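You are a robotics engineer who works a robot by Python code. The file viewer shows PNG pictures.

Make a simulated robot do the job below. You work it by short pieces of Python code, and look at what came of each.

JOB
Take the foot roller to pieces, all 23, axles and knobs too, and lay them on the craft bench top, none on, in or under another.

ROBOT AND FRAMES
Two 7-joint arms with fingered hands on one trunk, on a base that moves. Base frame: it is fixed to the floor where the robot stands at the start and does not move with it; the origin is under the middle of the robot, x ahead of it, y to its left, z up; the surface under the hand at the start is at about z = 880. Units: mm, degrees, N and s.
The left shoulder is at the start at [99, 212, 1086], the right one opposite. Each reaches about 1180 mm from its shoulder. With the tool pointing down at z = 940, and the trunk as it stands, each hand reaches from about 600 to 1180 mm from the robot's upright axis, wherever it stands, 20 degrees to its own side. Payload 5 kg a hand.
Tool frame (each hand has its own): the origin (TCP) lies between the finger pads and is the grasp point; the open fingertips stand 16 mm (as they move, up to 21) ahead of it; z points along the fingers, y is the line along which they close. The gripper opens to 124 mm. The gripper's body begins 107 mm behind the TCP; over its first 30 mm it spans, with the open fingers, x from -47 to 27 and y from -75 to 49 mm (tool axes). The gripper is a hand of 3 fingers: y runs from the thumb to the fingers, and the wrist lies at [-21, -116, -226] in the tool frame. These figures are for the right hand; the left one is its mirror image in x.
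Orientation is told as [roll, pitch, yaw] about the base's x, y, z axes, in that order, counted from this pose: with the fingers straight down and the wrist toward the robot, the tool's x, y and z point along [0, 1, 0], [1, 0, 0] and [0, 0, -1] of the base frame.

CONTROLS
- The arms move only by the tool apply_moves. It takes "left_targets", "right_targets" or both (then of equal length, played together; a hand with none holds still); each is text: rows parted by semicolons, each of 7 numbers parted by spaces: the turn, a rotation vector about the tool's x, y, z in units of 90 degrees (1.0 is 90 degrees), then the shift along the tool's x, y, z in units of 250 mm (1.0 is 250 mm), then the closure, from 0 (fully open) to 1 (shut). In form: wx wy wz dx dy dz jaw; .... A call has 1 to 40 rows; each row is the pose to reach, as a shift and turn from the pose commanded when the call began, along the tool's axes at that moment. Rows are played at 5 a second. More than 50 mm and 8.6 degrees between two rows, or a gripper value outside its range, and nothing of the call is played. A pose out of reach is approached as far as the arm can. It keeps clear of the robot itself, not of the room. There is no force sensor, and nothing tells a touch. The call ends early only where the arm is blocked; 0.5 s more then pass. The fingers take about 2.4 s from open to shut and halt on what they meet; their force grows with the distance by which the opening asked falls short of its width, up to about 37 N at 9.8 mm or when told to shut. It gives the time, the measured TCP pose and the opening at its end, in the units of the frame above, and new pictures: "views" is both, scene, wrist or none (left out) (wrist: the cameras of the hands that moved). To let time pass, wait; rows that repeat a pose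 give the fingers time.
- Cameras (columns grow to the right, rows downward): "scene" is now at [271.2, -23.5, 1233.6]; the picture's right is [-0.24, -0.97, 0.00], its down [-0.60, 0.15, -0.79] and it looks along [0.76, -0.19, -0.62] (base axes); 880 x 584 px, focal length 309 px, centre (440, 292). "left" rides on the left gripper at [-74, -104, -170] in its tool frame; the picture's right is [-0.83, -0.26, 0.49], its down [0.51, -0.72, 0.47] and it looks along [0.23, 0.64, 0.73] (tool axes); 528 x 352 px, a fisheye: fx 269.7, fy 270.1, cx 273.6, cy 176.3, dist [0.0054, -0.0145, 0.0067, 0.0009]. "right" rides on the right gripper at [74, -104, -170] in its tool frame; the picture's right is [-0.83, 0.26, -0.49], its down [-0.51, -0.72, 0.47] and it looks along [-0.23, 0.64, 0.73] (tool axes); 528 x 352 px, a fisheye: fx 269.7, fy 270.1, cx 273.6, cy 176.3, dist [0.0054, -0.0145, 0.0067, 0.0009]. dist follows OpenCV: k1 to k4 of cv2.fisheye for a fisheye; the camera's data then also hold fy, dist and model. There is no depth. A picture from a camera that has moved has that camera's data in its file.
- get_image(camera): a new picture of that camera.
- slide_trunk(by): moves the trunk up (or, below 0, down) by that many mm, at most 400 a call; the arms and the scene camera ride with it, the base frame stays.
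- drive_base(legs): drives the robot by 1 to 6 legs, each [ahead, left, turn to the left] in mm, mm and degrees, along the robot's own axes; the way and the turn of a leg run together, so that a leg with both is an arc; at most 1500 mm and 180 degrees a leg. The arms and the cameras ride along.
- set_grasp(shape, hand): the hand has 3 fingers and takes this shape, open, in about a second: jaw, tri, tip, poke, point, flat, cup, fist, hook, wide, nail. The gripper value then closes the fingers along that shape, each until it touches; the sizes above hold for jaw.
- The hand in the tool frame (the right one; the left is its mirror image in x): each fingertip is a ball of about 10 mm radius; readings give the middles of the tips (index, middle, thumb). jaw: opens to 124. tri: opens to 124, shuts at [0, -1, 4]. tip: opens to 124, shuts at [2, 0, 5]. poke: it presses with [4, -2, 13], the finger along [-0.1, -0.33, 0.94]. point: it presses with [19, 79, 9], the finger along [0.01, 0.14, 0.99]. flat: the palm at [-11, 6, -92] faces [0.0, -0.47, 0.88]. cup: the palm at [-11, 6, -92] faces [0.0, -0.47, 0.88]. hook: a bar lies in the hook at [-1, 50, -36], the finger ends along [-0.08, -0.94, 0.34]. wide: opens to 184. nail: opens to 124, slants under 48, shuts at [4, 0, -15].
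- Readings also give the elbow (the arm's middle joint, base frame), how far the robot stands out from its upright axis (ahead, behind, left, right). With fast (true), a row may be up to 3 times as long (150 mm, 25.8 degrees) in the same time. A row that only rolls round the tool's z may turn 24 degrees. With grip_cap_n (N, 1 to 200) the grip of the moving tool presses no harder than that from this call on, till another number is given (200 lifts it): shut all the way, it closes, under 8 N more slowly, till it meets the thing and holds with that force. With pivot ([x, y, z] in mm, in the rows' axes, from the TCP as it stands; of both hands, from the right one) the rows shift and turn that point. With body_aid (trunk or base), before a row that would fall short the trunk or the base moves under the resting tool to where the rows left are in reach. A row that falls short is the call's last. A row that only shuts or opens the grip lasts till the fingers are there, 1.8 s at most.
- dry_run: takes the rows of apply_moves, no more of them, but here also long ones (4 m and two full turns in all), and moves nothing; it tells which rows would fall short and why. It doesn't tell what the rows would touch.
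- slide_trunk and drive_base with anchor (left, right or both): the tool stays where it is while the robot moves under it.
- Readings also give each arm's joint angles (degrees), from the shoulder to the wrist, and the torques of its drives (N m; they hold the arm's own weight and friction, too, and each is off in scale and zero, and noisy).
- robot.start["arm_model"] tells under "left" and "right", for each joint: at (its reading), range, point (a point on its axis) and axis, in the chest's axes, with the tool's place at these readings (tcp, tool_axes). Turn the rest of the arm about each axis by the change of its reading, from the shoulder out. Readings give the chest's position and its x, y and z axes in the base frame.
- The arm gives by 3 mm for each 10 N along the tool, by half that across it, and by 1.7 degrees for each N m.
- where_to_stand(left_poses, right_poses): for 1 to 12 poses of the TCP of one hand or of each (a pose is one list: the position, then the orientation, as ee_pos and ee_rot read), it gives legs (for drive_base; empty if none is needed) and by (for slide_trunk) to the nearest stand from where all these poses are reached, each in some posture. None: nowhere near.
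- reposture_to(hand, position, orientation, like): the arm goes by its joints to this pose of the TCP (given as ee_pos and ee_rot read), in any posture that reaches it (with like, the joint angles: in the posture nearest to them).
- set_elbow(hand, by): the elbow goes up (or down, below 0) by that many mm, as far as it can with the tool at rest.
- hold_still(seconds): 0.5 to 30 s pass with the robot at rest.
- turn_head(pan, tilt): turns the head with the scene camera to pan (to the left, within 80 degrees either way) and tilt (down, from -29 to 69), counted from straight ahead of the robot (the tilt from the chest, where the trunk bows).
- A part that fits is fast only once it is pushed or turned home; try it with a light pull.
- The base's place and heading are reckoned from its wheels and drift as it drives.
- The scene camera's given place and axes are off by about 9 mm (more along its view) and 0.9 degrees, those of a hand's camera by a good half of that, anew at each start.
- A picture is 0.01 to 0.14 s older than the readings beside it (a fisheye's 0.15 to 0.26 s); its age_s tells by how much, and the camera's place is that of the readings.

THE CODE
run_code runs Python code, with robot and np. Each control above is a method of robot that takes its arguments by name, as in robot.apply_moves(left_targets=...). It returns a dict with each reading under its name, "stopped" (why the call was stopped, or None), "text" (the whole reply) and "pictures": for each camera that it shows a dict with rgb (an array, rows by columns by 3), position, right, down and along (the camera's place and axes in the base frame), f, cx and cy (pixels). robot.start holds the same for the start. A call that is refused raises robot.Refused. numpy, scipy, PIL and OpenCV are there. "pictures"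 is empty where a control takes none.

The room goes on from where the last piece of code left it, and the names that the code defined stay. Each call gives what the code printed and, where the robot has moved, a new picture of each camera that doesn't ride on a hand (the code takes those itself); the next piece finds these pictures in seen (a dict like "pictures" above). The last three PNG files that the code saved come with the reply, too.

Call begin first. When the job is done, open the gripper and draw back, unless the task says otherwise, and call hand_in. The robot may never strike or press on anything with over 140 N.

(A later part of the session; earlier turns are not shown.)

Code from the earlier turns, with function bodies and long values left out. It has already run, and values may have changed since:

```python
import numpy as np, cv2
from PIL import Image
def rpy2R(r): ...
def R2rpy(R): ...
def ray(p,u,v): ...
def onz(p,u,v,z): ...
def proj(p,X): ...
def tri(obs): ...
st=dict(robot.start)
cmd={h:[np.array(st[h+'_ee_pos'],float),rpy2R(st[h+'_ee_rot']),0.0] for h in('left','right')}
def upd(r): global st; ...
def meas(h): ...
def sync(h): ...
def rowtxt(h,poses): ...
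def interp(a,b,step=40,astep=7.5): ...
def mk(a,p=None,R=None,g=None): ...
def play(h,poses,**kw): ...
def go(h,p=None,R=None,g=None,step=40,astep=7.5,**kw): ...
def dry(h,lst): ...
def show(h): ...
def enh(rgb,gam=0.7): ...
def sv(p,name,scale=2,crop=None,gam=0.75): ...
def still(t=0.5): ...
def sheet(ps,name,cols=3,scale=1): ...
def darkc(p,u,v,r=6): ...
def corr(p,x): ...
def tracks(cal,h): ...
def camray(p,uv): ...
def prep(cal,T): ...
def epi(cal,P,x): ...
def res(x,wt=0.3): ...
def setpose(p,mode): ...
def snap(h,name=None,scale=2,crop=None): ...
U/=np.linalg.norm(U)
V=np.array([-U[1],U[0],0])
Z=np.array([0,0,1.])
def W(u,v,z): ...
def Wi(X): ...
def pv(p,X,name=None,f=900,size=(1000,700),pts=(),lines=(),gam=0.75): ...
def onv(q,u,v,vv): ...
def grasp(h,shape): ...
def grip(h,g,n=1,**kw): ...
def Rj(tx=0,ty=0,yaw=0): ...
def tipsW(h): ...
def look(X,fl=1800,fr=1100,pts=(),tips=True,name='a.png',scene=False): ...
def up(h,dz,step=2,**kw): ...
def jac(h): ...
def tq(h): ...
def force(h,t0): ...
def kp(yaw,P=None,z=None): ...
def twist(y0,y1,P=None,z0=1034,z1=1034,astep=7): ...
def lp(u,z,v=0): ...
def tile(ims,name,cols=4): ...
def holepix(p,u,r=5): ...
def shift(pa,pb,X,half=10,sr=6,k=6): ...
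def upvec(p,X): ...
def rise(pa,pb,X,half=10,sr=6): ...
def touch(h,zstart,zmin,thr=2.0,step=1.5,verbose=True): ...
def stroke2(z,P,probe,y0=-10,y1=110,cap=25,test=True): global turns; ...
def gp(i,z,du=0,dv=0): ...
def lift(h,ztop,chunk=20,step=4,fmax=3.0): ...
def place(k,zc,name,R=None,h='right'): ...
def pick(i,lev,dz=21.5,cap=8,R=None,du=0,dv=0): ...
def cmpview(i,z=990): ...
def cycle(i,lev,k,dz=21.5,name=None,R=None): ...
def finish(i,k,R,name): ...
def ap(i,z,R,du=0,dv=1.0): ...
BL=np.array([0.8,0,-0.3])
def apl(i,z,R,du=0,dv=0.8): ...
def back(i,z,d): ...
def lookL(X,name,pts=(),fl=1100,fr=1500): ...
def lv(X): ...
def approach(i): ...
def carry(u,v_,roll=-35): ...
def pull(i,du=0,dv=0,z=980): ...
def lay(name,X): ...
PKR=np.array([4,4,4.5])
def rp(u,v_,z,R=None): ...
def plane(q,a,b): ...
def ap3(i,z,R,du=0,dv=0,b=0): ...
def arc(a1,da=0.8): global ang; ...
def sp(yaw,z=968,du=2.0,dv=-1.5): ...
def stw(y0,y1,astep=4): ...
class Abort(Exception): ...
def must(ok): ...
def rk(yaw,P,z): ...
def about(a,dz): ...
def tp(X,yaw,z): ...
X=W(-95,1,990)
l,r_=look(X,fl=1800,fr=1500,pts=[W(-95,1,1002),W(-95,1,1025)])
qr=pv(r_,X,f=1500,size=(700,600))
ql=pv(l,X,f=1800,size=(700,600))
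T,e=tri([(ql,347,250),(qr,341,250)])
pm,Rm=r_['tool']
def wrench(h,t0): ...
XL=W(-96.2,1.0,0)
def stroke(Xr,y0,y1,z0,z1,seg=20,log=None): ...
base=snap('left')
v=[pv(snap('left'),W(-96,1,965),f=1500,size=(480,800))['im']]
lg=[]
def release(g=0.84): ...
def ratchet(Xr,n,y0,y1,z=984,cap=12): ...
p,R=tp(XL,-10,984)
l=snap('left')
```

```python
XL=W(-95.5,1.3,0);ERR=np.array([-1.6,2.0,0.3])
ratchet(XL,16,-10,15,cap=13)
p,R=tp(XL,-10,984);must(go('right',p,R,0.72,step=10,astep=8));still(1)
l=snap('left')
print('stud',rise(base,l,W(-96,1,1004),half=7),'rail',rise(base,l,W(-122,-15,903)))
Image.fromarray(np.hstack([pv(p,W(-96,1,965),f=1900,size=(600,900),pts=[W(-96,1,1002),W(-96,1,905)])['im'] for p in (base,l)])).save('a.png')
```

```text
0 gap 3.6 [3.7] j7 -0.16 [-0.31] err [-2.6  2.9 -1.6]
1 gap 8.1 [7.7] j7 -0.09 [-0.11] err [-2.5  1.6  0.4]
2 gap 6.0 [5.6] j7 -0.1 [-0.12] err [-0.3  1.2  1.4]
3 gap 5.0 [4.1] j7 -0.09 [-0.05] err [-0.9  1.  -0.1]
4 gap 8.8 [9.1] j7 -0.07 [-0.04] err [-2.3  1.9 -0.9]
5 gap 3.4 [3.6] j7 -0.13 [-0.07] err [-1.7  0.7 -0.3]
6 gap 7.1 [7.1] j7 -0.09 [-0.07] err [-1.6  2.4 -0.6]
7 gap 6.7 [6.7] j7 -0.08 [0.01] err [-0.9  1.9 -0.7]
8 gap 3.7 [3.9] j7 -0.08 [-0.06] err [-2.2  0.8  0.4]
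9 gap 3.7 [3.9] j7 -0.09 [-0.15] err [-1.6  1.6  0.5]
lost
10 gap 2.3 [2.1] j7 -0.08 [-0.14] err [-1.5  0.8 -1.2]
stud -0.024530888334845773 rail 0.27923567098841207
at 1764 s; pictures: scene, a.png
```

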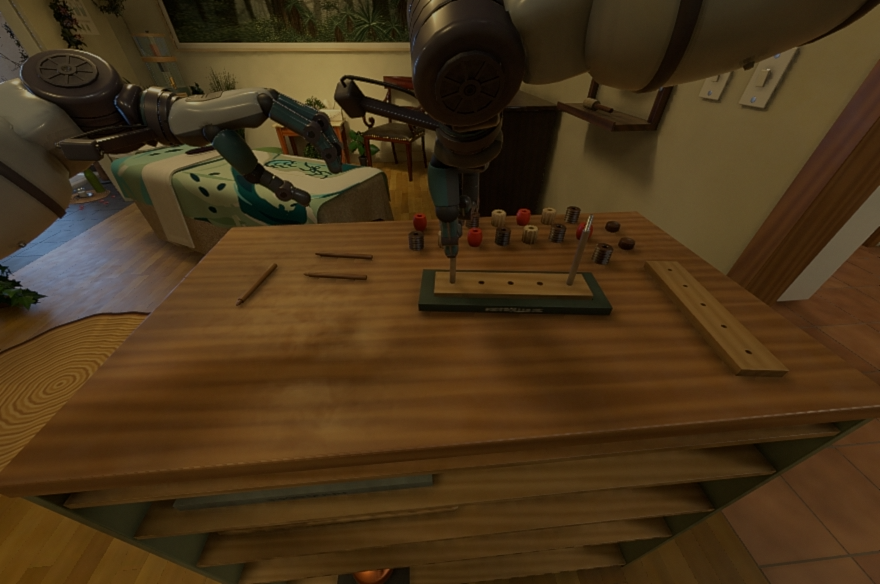

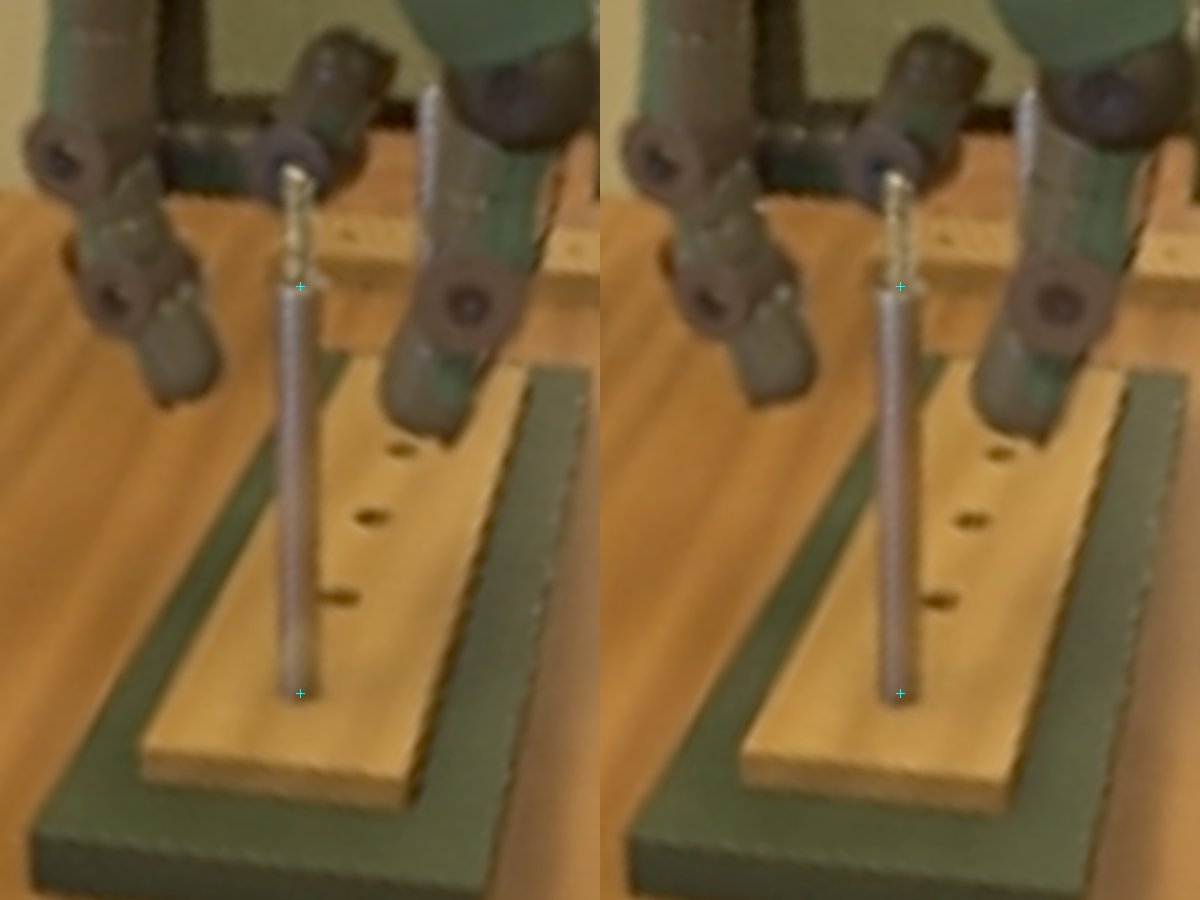

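```python
must(up('right',85,20))
XR=W(97.4,1.3,0)
p,R=tp(XR,0,1070);must(go('right',p,R,step=30));show('right')
p,R=tp(XR,0,984);must(go('right',p,R,step=12));still();show('right')
X=W(97.4,1.3,990)
l,r_=look(X,fl=2600,fr=1500,pts=[W(97.4,1.3,1002),W(97.4,1.3,1025),W(97.4,1.3,905)])
```

```text
right t 1767.2 pos [624.2, -339.8, 1072.4] rot [-0.2, -0.1, -16.6] gap 30.1 err [-0.9 -0.2 -1.3] q [8.2, 110.0, 53.6, 126.5, 83.4, -83.2, 68.4] elb [213.3, -649.4, 1225.3]
right t 1769.7 pos [623.7, -337.3, 988.4] rot [-0.1, -0.1, -16.6] gap 30.1 err [-1.4  2.3  0.7] q [2.5, 106.9, 49.6, 131.7, 74.3, -78.9, 73.3] elb [217.8, -661.0, 1192.4]
at 1770 s; pictures: scene, a.png
```

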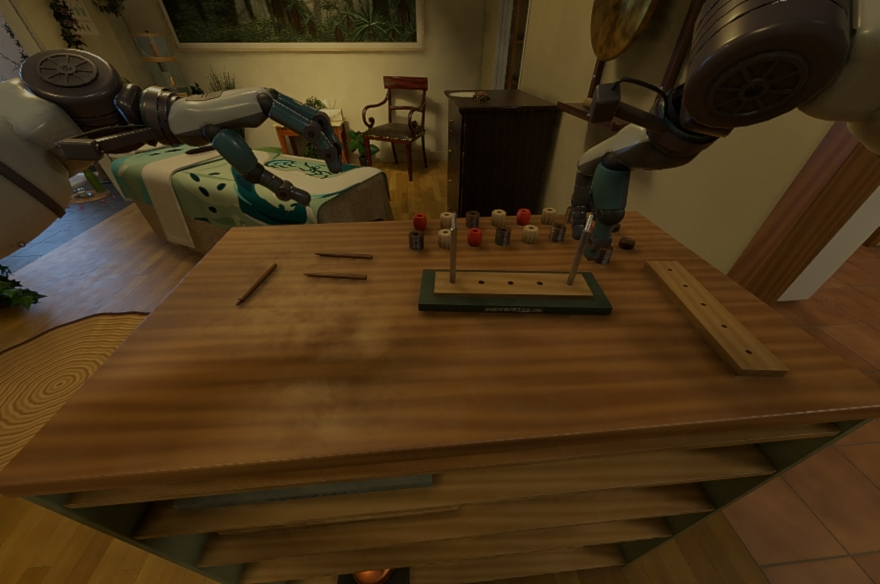

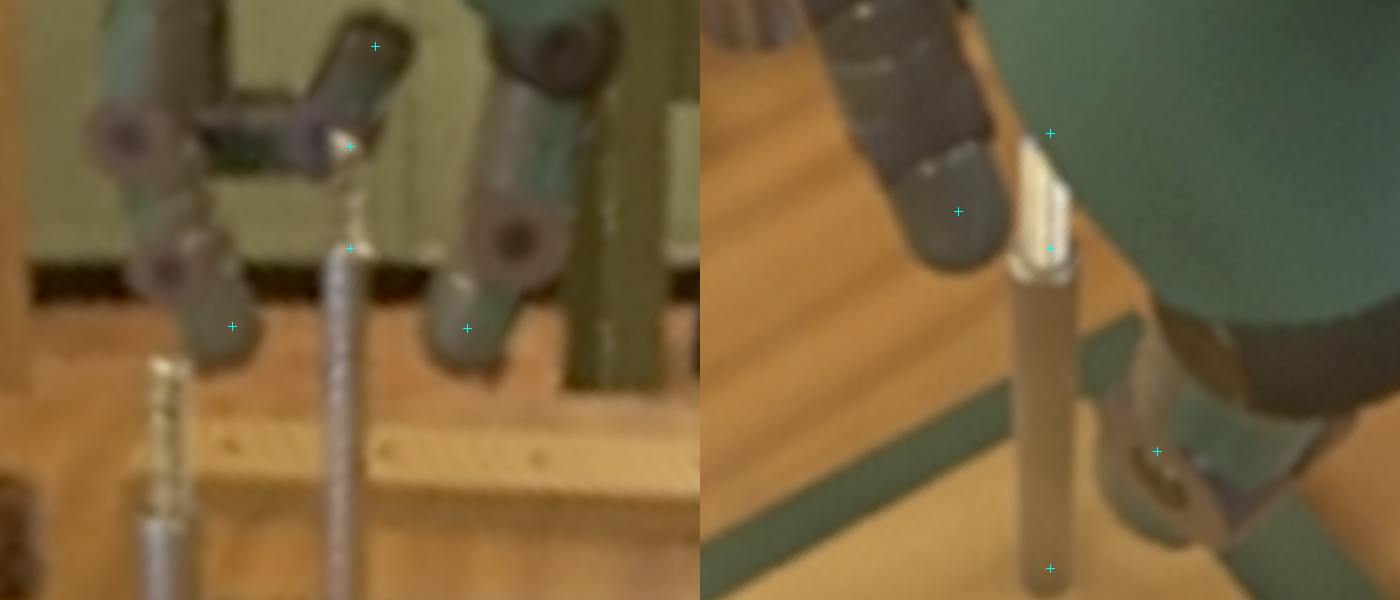

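```python
qr=pv(r_,X,f=1500,size=(700,600));ql=pv(l,X,f=2600,size=(700,600))
T,e=tri([(ql,345,252),(qr,343,262)]);print(Wi(T),e)
pm,Rm=r_['tool'];print('in tool',Rm.T@(T-pm))
grasp('left','poke');print(st['left_fingertips'],PKR)
PKL=np.array(PKR,float)*np.array([-1,1,1])
RLp=Rj(0,-31,-45)
def lp(u,v_,z): return W(u,v_,z+10)-RLp@PKL-BL,RLp
def safeL(p,R,step=25,n=3,zmin=1000):
    a=cmd['left'];ps=interp(a,mk(a,p,R,None),step,7.5)
    for i in range(0,len(ps),n):
        must(play('left',ps[i:i+n]))
        if st['left_elbow'][2]<zmin:
            r=robot.set_elbow(hand='left',by=100);upd(r);print('elbow raised',st['left_elbow'])
            must(st['left_elbow'][2]>zmin)
    show('left')
print(dry('left',[lp(-150,-100,1040),lp(-20,-55,950),lp(40,0,915),lp(40,0,888)]))
safeL(*lp(-150,-100,1040))
```

```text
[  95.9    1.5 1000.8] [0.8 0.8]
in tool [  2.2  -0.3 -12.5]
[[-2.8, 8.2, 6.2], [14.4, -3.8, -54.4], [-12.8, 0.3, -44.7]] [4.  4.  4.5]
every row is in reach
left fingertips at the last pose, as now bent (base frame): [[641.0, -283.0, 897.0], [636.0, -239.0, 943.0], [616.0, -259.0, 937.0]]
left t 1775.2 pos [598.1, -63.6, 1049.2] rot [0.2, -30.9, -62.1] gap 0.0 err [ 0.8 -0.2 -2.9] q [145.8, 51.7, -93.6, 132.8, 68.2, -28.9, 41.4] elb [409.3, 568.3, 1168.4]
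at 1775 s; pictures: scene
```

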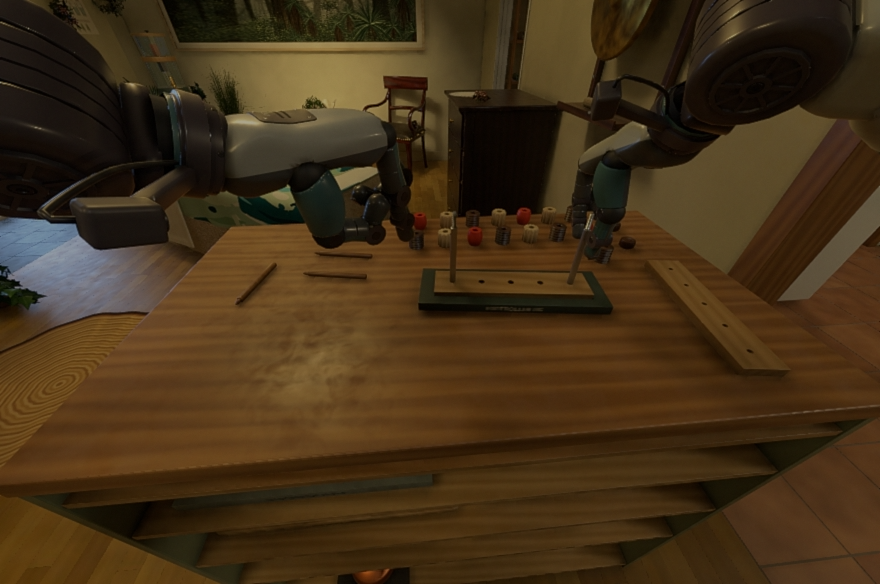

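```python
PKL=np.array([-3.0,7.0,6.0])
safeL(*lp(-60,-85,970))
safeL(*lp(15,-30,935),step=15)
safeL(*lp(32,2,915),step=10)
still()
lookL(W(65,0,950),'a.png',fl=800,fr=700)
```

```text
left t 1777.3 pos [583.8, -151.5, 980.1] rot [0.0, -30.9, -62.0] gap 0.0 err [ 0.4 -0.  -1.7] q [133.3, 39.7, -89.9, 133.0, 44.3, -37.4, 58.3] elb [488.0, 492.0, 1111.0]
left t 1780.2 pos [614.1, -237.8, 943.5] rot [0.1, -30.9, -62.1] gap 0.0 err [-0.5  1.3 -3.3] q [127.9, 27.6, -90.2, 123.6, 36.9, -39.5, 60.8] elb [542.4, 406.5, 1079.6]
left t 1782.0 pos [640.7, -263.4, 925.8] rot [0.1, -30.8, -62.1] gap 0.0 err [ 0.4  1.2 -1. ] q [126.8, 24.3, -91.1, 118.3, 35.9, -37.5, 59.8] elb [552.8, 381.4, 1068.2]
at 1783 s; pictures: scene, a.png
```

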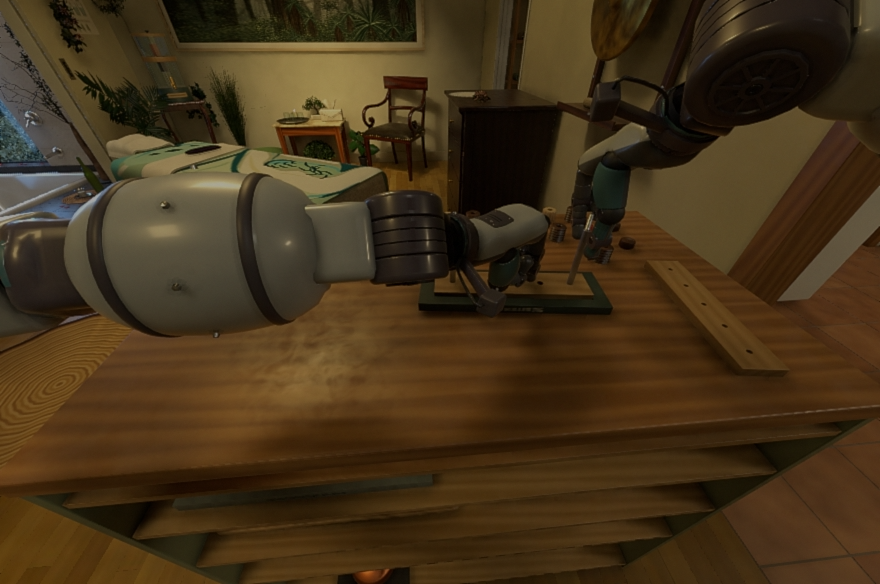

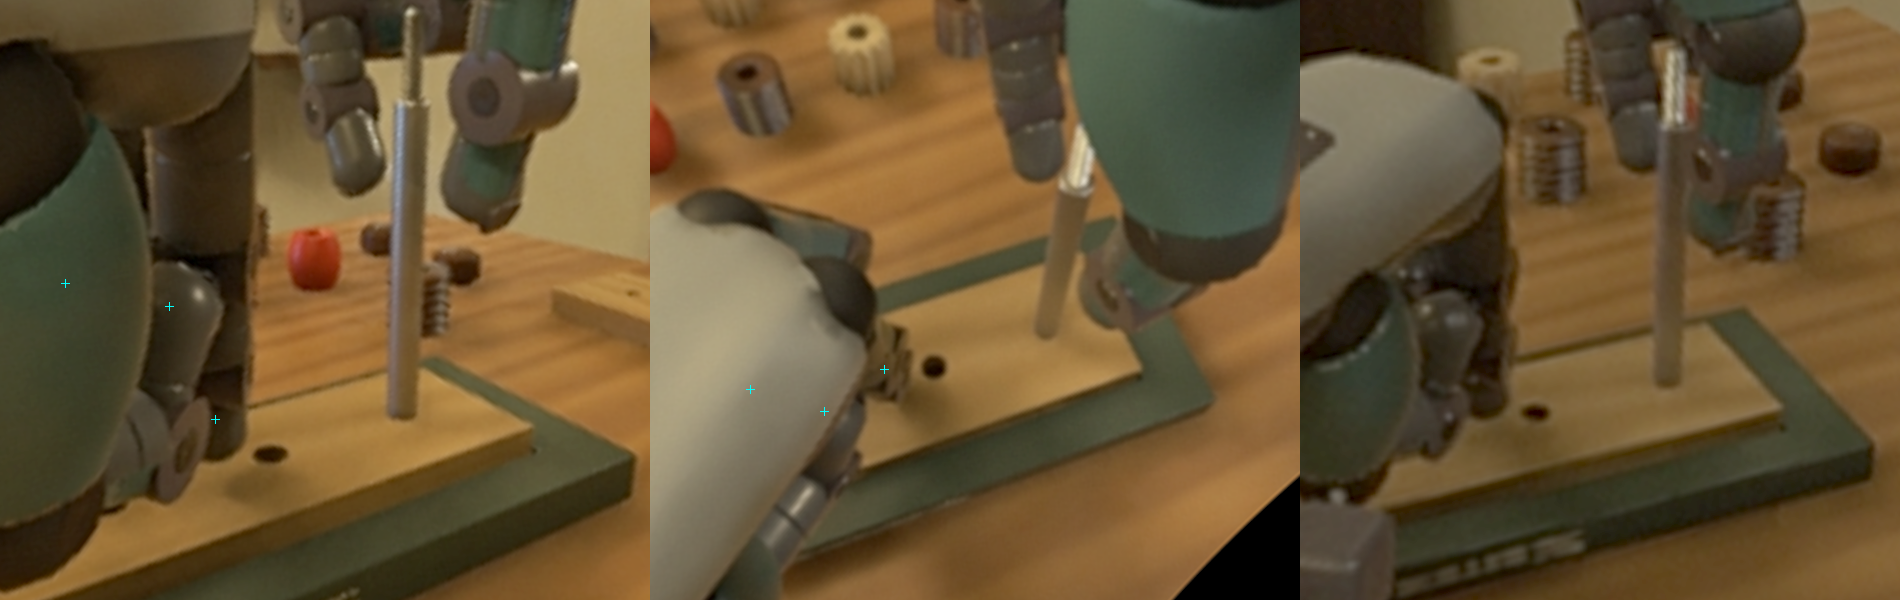

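```python
safeL(*lp(47,1.5,912),step=6)
must(go('left',*lp(47,1.5,909),step=1.5));still();tL0=tq('left')
z=909
while z>880:
    z-=2;must(go('left',*lp(47,1.5,z),step=1));still()
    F=force('left',tL0);print(z,F,st['left_ee_pos'],st['left_fingertips'][0],st['left_elbow'][2])
    if F[2]<-33 or np.linalg.norm(F)>42: break
lookL(W(65,0,950),'a.png',fl=800,fr=700)
```

```text
left t 1783.6 pos [637.0, -277.4, 923.8] rot [0.2, -30.9, -62.1] gap 0.0 err [ 1.5  1.4 -0. ] q [126.5, 22.6, -91.0, 117.7, 34.9, -38.6, 60.8] elb [556.3, 364.8, 1061.0]
907 [-0.1 -0.4 -1. ] [635.9, -278.7, 918.2] [-5.1, 1.1, 4.7] 1058.2
905 [-0.5 -0.8 -4.7] [635.2, -277.7, 915.3] [-3.5, 1.1, 4.4] 1055.7
903 [-1.4  0.9 -8.4] [635.7, -277.4, 915.0] [-4.0, 2.3, 4.3] 1052.7
901 [ -2.    6.6 -12.2] [636.0, -279.5, 915.9] [-5.1, -0.6, 2.9] 1051.3
899 [ -2.7   7.9 -14.6] [635.7, -279.3, 915.6] [-5.1, -0.2, 3.2] 1050.4
897 [ -2.9   5.7 -19. ] [635.7, -279.5, 915.3] [-5.1, -0.2, 3.2] 1053.2
895 [ -2.9   5.2 -21.1] [635.1, -277.4, 915.5] [-5.1, -0.2, 3.2] 1050.8
893 [ -5.3   4.2 -27.4] [633.6, -279.7, 915.3] [-5.4, -0.6, 3.3] 1047.7
891 [ -4.    5.7 -29.2] [633.7, -279.8, 915.2] [-5.1, -1.3, 2.1] 1047.7
889 [ -6.1   4.4 -34.3] [634.1, -277.5, 914.2] [-5.9, 0.3, 4.0] 1046.6
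at 1798 s; pictures: scene, a.png
```

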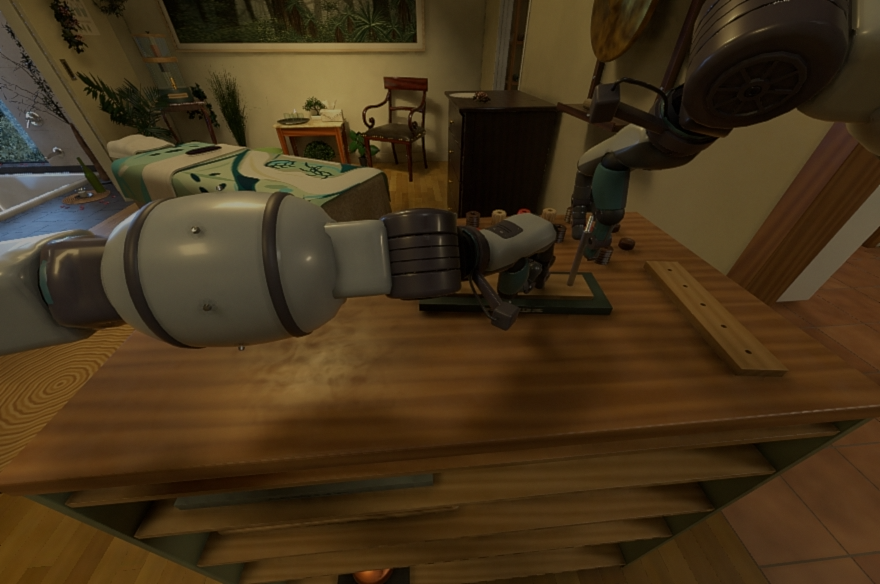

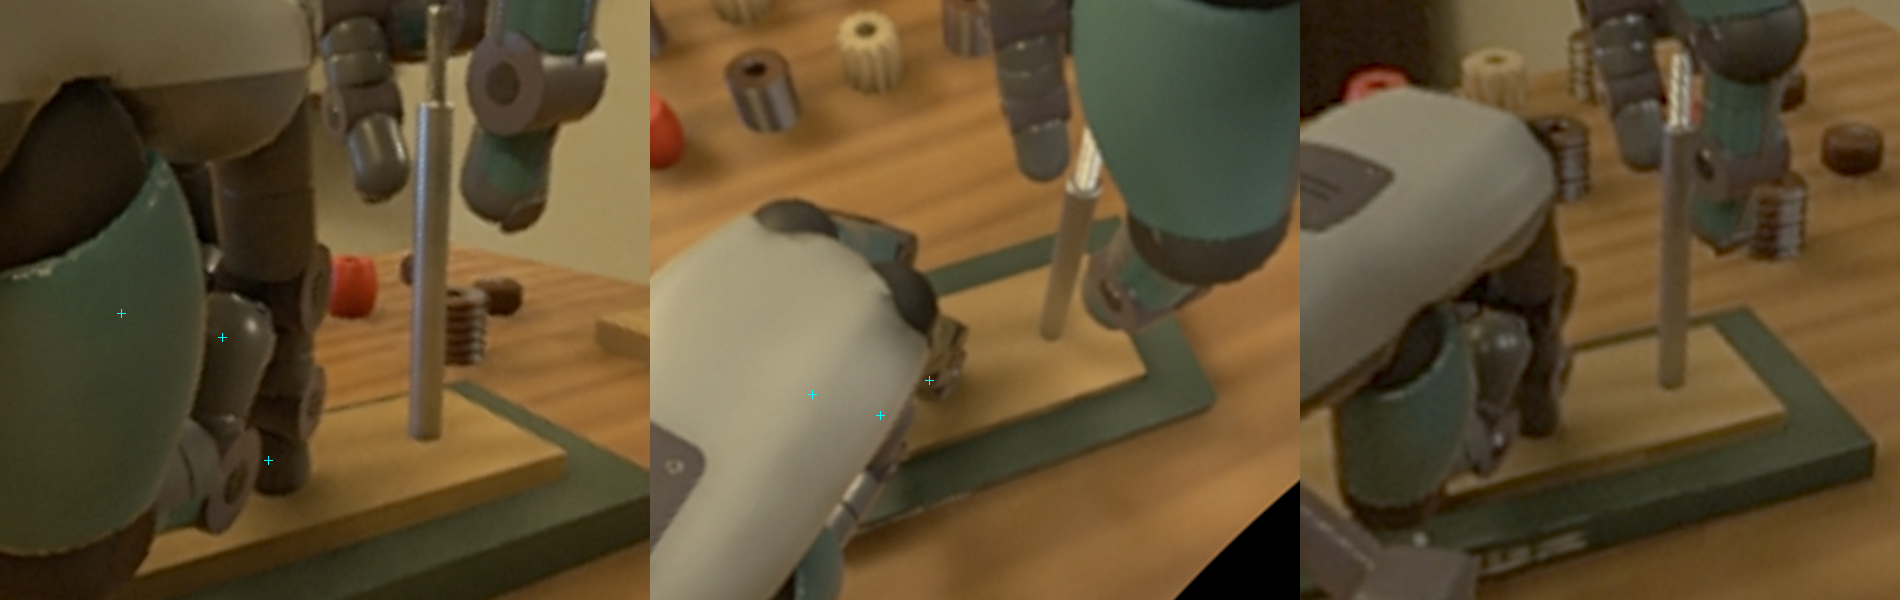

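```python
X=W(97,1.3,990)
l=snap('left');r_=snap('right')
def findrod(p,z,u0,v0,f=1500):
    "centre of the rod's silhouette in an upright view, as a ray"
    q=pv(p,W(u0,v0,z),f=f,size=(200,120),gam=1.0);a=q['rgb'].astype(float)
    sat=((a[...,0]-a[...,2])/(a[...,0]+a[...,2]+1)).mean(0);return q,sat
ql=pv(l,X,f=1500,size=(700,600),pts=[W(97,1.3,1002)]);qr=pv(r_,X,f=1500,size=(700,600),pts=[W(97,1.3,1002)]+tipsW('right'))
Image.fromarray(np.hstack([ql['im'],qr['im']])).save('a.png');show('right')
```

```text
right t 1798.0 pos [623.1, -338.2, 989.4] rot [0.0, -0.2, -16.6] gap 30.6 err [-2.   1.4  1.7] q [2.1, 106.8, 50.0, 131.6, 74.2, -79.0, 73.3] elb [218.5, -659.8, 1192.0]
at 1798 s; pictures: a.png
```

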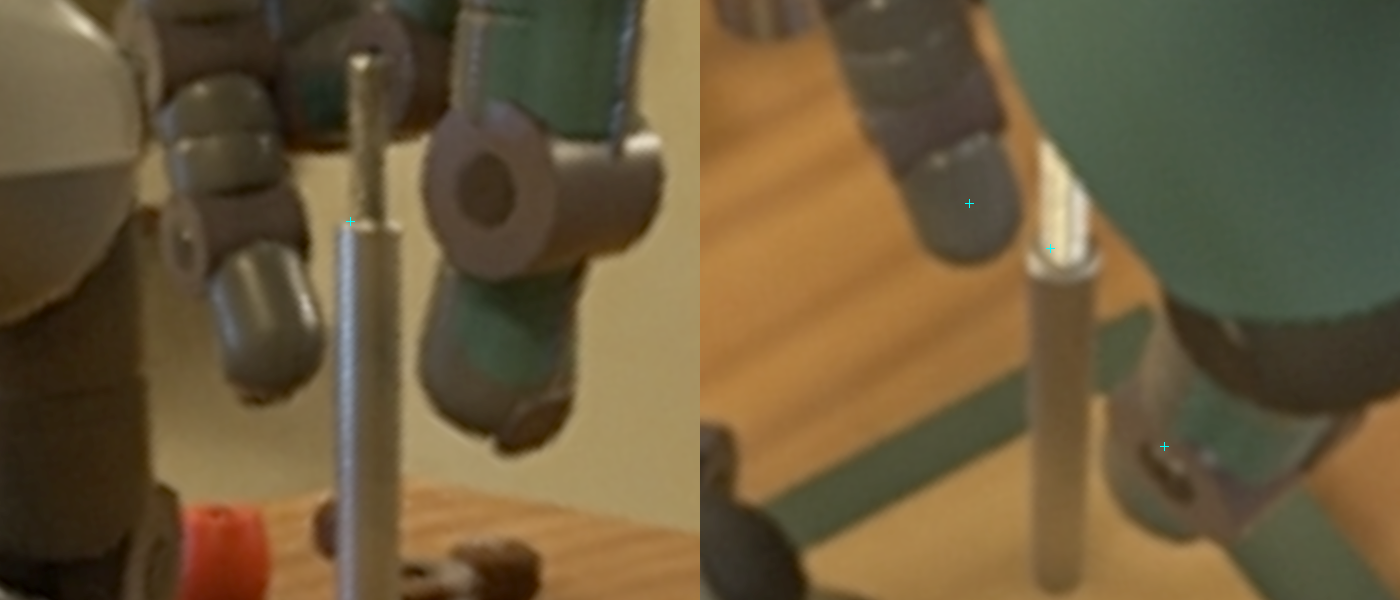

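```python
T,e=tri([(ql,368,228),(qr,363,258)]);pm,Rm=r_['tool'];t_=Rm.T@(T-pm);print(Wi(T),e,'in tool',t_)
off=Rm@np.array([t_[0]-1.0,t_[1]+0.3,0]);print(off)
must(go('right',cmd['right'][0]+off-Z*6,step=2));still()
must(grip('right',1.0,4,grip_cap_n=12));must(grip('right',1.0,3,grip_cap_n=20));still();print(st['right_finger_gap'],st['right_fingertips'])
Xs=T+Z*3;Xe=W(122,-22,903)
def pull(h,other,n,dz=1.5,fmax=30,cam='left'):
    ref=snap(cam);t0=tq(h);out=[]
    for k in range(n):
        must(up(h,dz,dz));still();p=snap(cam);F=force(h,t0)
        a,b=rise(ref,p,Xs,half=6),rise(ref,p,Xe,half=10)
        print(round((k+1)*dz,1),'F',F,'z',st[h+'_ee_pos'][2],'gap',st[h+'_finger_gap'],'tipz',st[h+'_fingertips'][0][2],'rod %.1f rail %.1f'%(a,b))
        if F[2]>fmax or st[h+'_finger_gap']<1.0 or a>3 or b>2.5: break
    return ref,p
a,b=pull('right','left',10)
Image.fromarray(np.hstack([pv(p,W(97,0,965),f=1300,size=(600,900))['im'] for p in (a,b)])).save('a.png')
```

```text
[  98.4   -0.7 1001. ] [0.4 0.4] in tool [  0.8  -2.2 -11.6]
[-1.9  0.3 -0. ]
1.2 [[3.1, 10.2, 6.0], [-12.3, -3.3, -71.1], [-0.6, -12.4, 2.6]]
1.5 F [0.3 0.3 2.4] z 981.8 gap 1.1 tipz 6.0 rod 0.1 rail -0.1
3.0 F [0.3 0.5 4.1] z 982.0 gap 1.0 tipz 6.0 rod 0.1 rail -0.2
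4.5 F [0.4 0.2 5.5] z 982.2 gap 0.9 tipz 6.0 rod 0.1 rail -0.2
at 1807 s; pictures: scene, a.png
```

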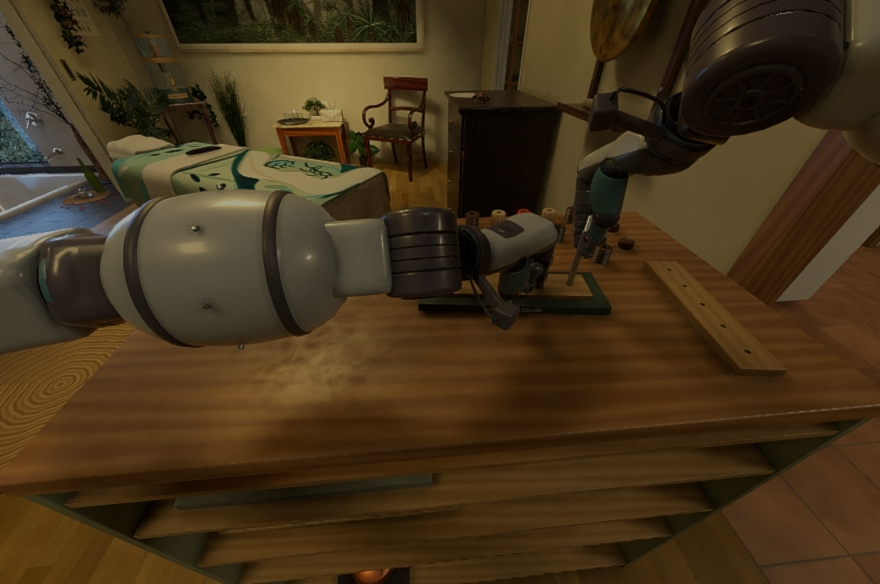

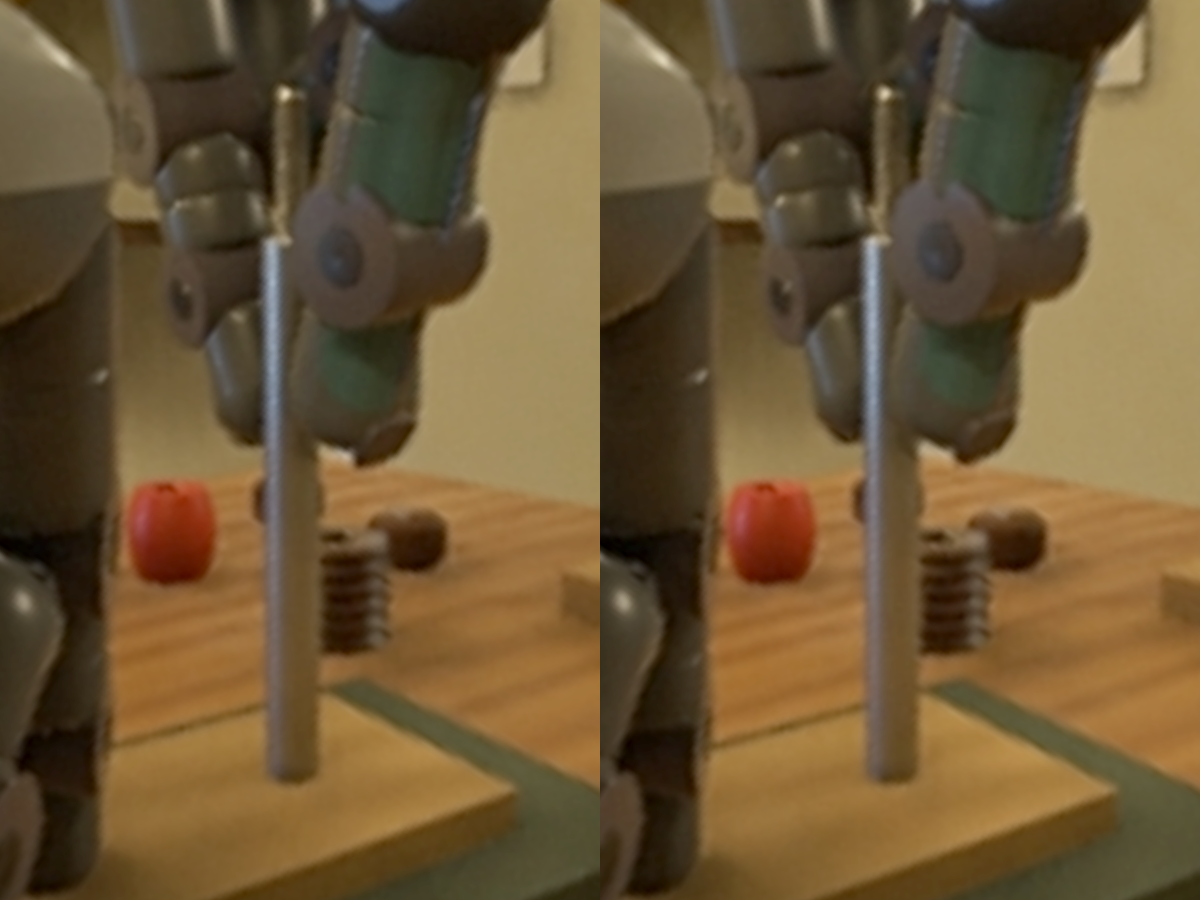

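```python
def pull(h,ref,t0,n,dz=2.5,fmax=26,cam='left',F0=0):
    for k in range(n):
        must(up(h,dz,1.25));still();p=snap(cam);F=force(h,t0)+Z*F0
        a,b=rise(ref,p,Xs,half=6),rise(ref,p,Xe,half=10);ft=st[h+'_fingertips'];d=ft[0][1]-ft[2][1]
        print(round(cmd[h][0][2],1),'F',F,'z',st[h+'_ee_pos'][2],'d %.1f'%d,ft[0],ft[2],'rod %.1f rail %.1f'%(a,b))
        if F[2]>fmax or d<19 or a>3 or b>2.5 or st[h+'_ee_pos'][2]>1000: break
    return p
refR=a;tR0=tq('right')
b=pull('right',refR,tR0,10,F0=5.5)
Image.fromarray(np.hstack([pv(p,W(97,0,965),f=1300,size=(600,900))['im'] for p in (refR,b)])).save('a.png')
```

```text
988.7 F [-0.1  0.   8.9] z 983.5 d 22.6 [3.1, 10.2, 6.0] [-0.6, -12.4, 2.6] rod 0.1 rail -0.3
991.2 F [-0.7  9.5  4.2] z 989.6 d 9.9 [3.8, 6.9, 4.6] [-5.3, -3.0, 0.0] rod -0.1 rail -0.8
at 1809 s; pictures: scene, a.png
```

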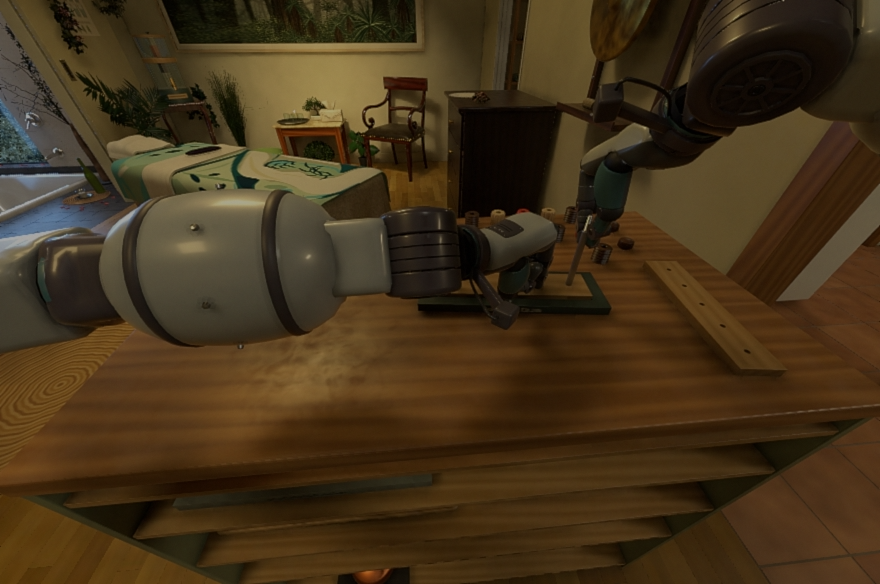

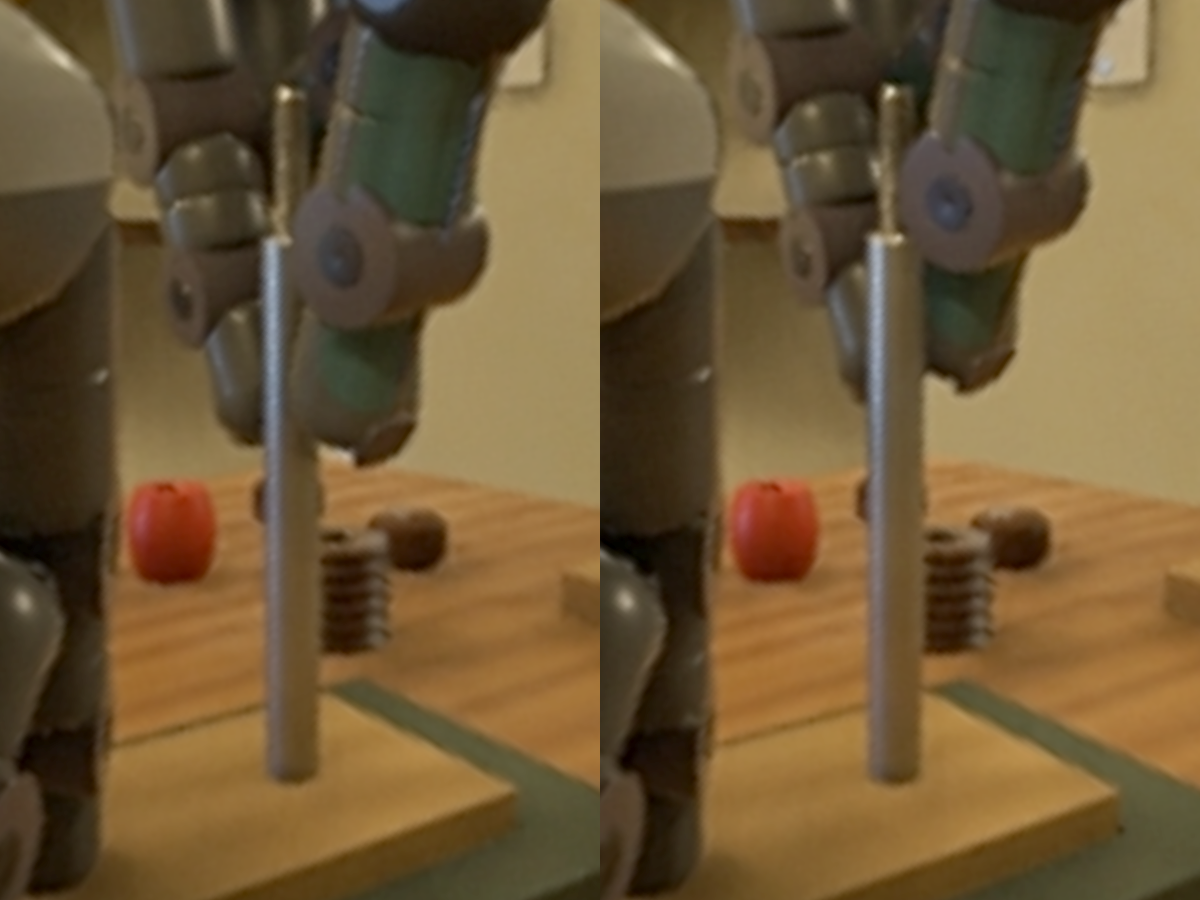

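```python
grip('right',1.0,2,grip_cap_n=5);grip('right',0.72,3)
must(go('left',*lp(47,1.5,901),step=2))
must(up('right',95,15));show('right')
def Rs(head,tilt=8):
    "right side grip: tool x up, fingers heading 'head' degrees left of V, dipping by tilt"
    hd=-np.sin(np.radians(head))*U+np.cos(np.radians(head))*V
    z=hd*np.cos(np.radians(tilt))-Z*np.sin(np.radians(tilt));x=hd*np.sin(np.radians(tilt))+Z*np.cos(np.radians(tilt))
    return np.array([x,np.cross(z,x),z]).T
XR=W(98.4,-0.5,0)
def sp(head,z,back=0,tilt=8):
    R=Rs(head,tilt);Q=XR.copy();Q[2]=z
    return Q-R@np.array([0,-1.0,2.0+back])-ERR,R
print(np.linalg.det(Rs(90)))
for hd in (70,90,110,130):
    print(hd);print(dry('right',[sp(hd,1080,50),sp(hd,978,50),sp(hd,978)]))
```

```text
right t 1815.4 pos [623.7, -336.9, 1085.7] rot [0.0, -0.2, -16.7] gap 35.6 err [ 0.5  2.3 -0.5] q [8.2, 110.3, 55.0, 125.9, 84.5, -84.2, 68.1] elb [216.7, -649.0, 1231.8]
1.0000000000000004
70
every row is in reach
right fingertips at the last pose, as now bent (base frame): [[646.0, -352.0, 978.0], [583.0, -384.0, 973.0], [601.0, -320.0, 978.0]]
90
every row is in reach
right fingertips at the last pose, as now bent (base frame): [[649.0, -342.0, 978.0], [601.0, -394.0, 973.0], [596.0, -328.0, 978.0]]
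110
every row is in reach
right fingertips at the last pose, as now bent (base frame): [[649.0, -333.0, 978.0], [622.0, -398.0, 973.0], [594.0, -337.0, 978.0]]
130
right hand would fall short: row 1, 2, 3 (row 1: joint 1, 5 at its end (1 is at the shoulder); short by 3.0 mm and 5.0 degrees; another posture of the arm reaches the last pose; with body_aid the robot looks for a place from which the rows are in reach)
right fingertips at the last pose, as now bent (base frame): [[646.0, -323.0, 978.0], [643.0, -394.0, 973.0], [596.0, -346.0, 978.0]]
at 1815 s; pictures: scene
```

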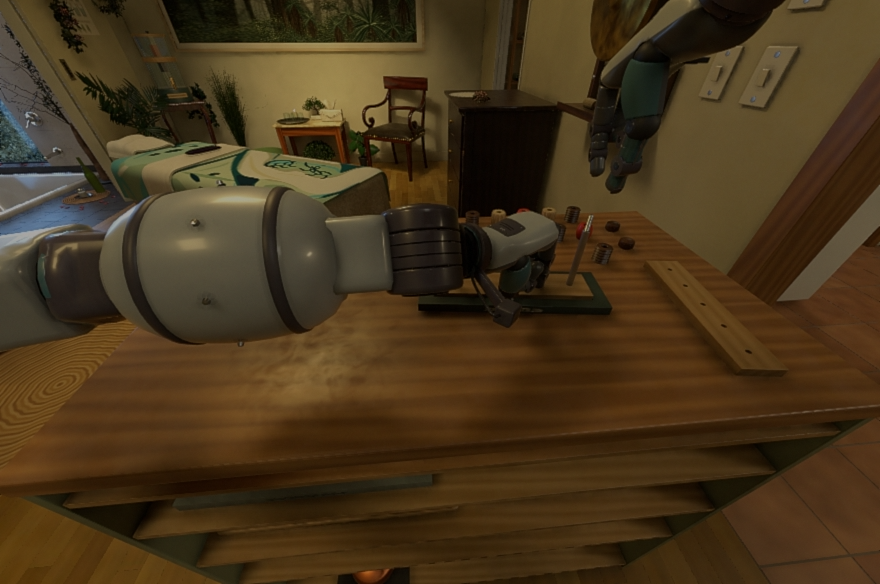

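```python
s=snap('scene')
for uv in ((768,300),(745,292),(800,298),(840,290)):
    P=onz(s,uv[0],uv[1],0);print(uv,P,Wi(P))
Image.fromarray(enh(s['rgb'],0.6)[:400,520:]).resize((1080,1200)).save('a.png')
```

```text
(768, 300) [ 1216.8 -2346.5     0. ] [1852.5 1146.9    0. ]
(745, 292) [ 1314.1 -2288.5     0. ] [1769.  1223.4    0. ]
(800, 298) [ 1183.7 -2560.7     0. ] [2067.1 1176.6    0. ]
(840, 290) [ 1182.7 -2903.1     0. ] [2395.4 1273.9    0. ]
at 1815 s; pictures: a.png
```

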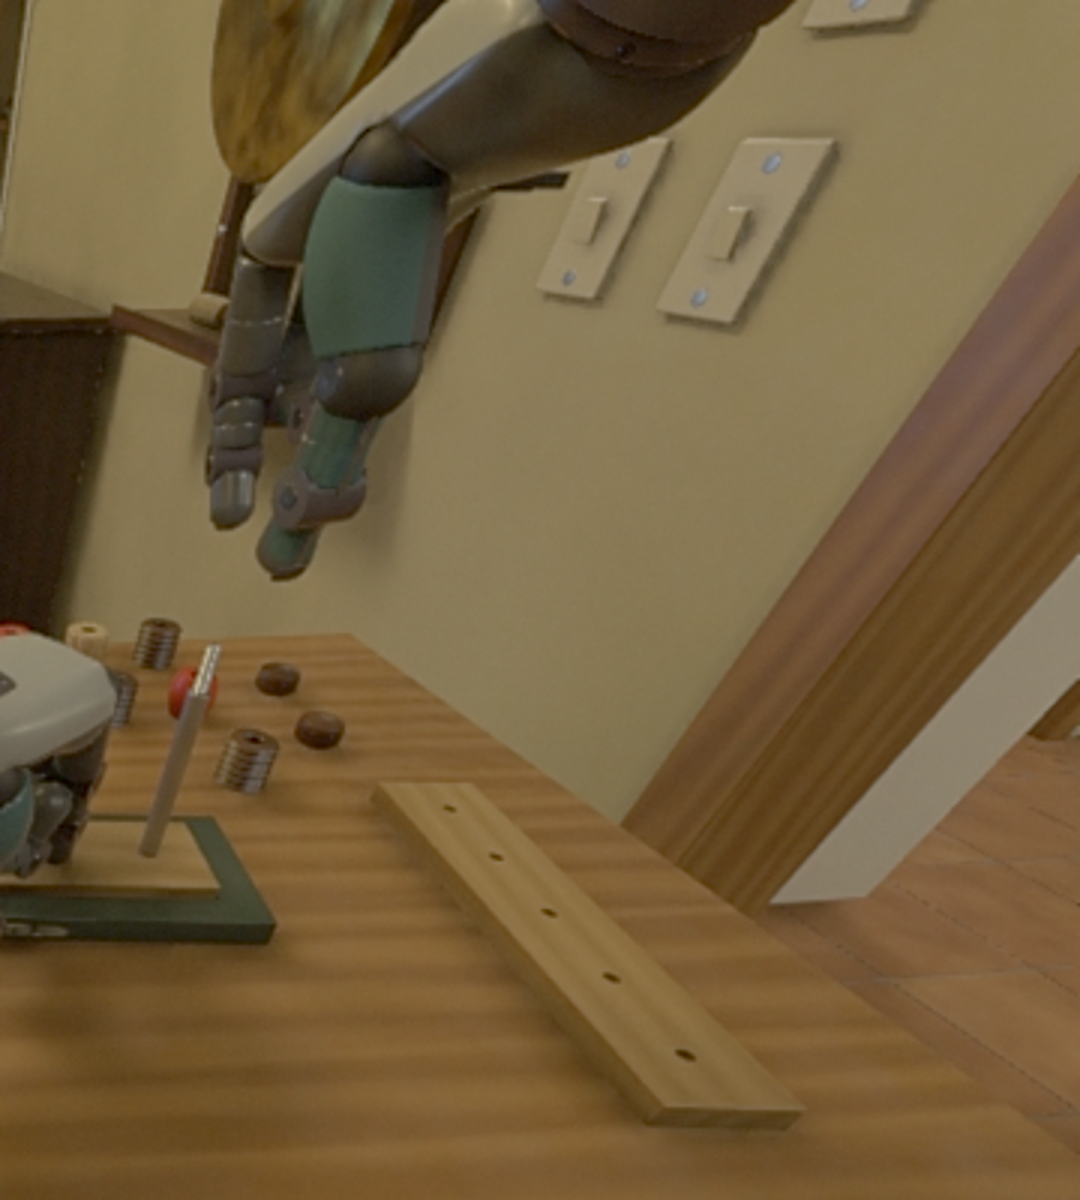

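```python
def clear(h):
    p,R=meas(h);w=p+R@np.array([-21 if h=='right' else 21,-116,-226]);e=np.array(st[h+'_elbow']);L=np.linalg.norm(e-w);best=1e9
    for s_ in np.linspace(0,L,25):
        u,v_,z=Wi(w+(e-w)*s_/L);rad=55 if s_<110 else 95
        du=max(-600-u,u-410,0);dv=max(-255+0.14*u-v_,0);dz_=max(z-879,0)
        best=min(best,np.sqrt(du*du+dv*dv+dz_*dz_)-rad)
    return best
def safe(h,p,R,step=25,n=2,cmin=25,astep=7.5):
    a=cmd[h];ps=interp(a,mk(a,p,R,None),step,astep)
    for i in range(0,len(ps),n):
        must(play(h,ps[i:i+n]))
        if clear(h)<cmin:
            r=robot.set_elbow(hand=h,by=80);upd(r);print('elbow raised',st[h+'_elbow'],round(clear(h)))
            must(clear(h)>cmin)
    print(h,'clear',round(clear(h)),'elbow',st[h+'_elbow'],'q',st[h+'_joint angles'],'err',meas(h)[0]-cmd[h][0])
print(clear('left'),clear('right'))
grasp('right','tri');grip('right',0.7,2,grip_cap_n=12)
safe('right',*sp(90,1090,60))
safe('right',*sp(90,978,60),step=15)
safe('right',*sp(90,978,25),step=12)
still()
l,r_=look(W(98.4,-0.5,978),fl=1000,fr=1000,pts=[W(98.4,-0.5,1002)],scene=True)
```

```text
76.63260897399368 280.6758497969024
right clear 67 elbow [52.4, -655.5, 892.3] q [12.8, 64.2, 47.9, 124.0, 112.4, -41.1, 57.6] err [-1.8  1.   0.3]
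elbow raised [4.1, -655.9, 919.6] 27
elbow raised [-2.0, -670.4, 990.7] 26
right clear 26 elbow [-2.0, -670.4, 990.7] q [-23.8, 70.3, 57.6, 123.3, 148.3, -21.3, 15.5] err [0.  2.1 0.4]
elbow raised [12.1, -680.1, 1028.4] 35
right clear 28 elbow [14.5, -679.0, 1030.3] q [-36.7, 74.7, 65.7, 126.0, 163.4, -14.3, 2.0] err [-3.6  1.7  0.6]
at 1833 s; pictures: scene, a.png
```

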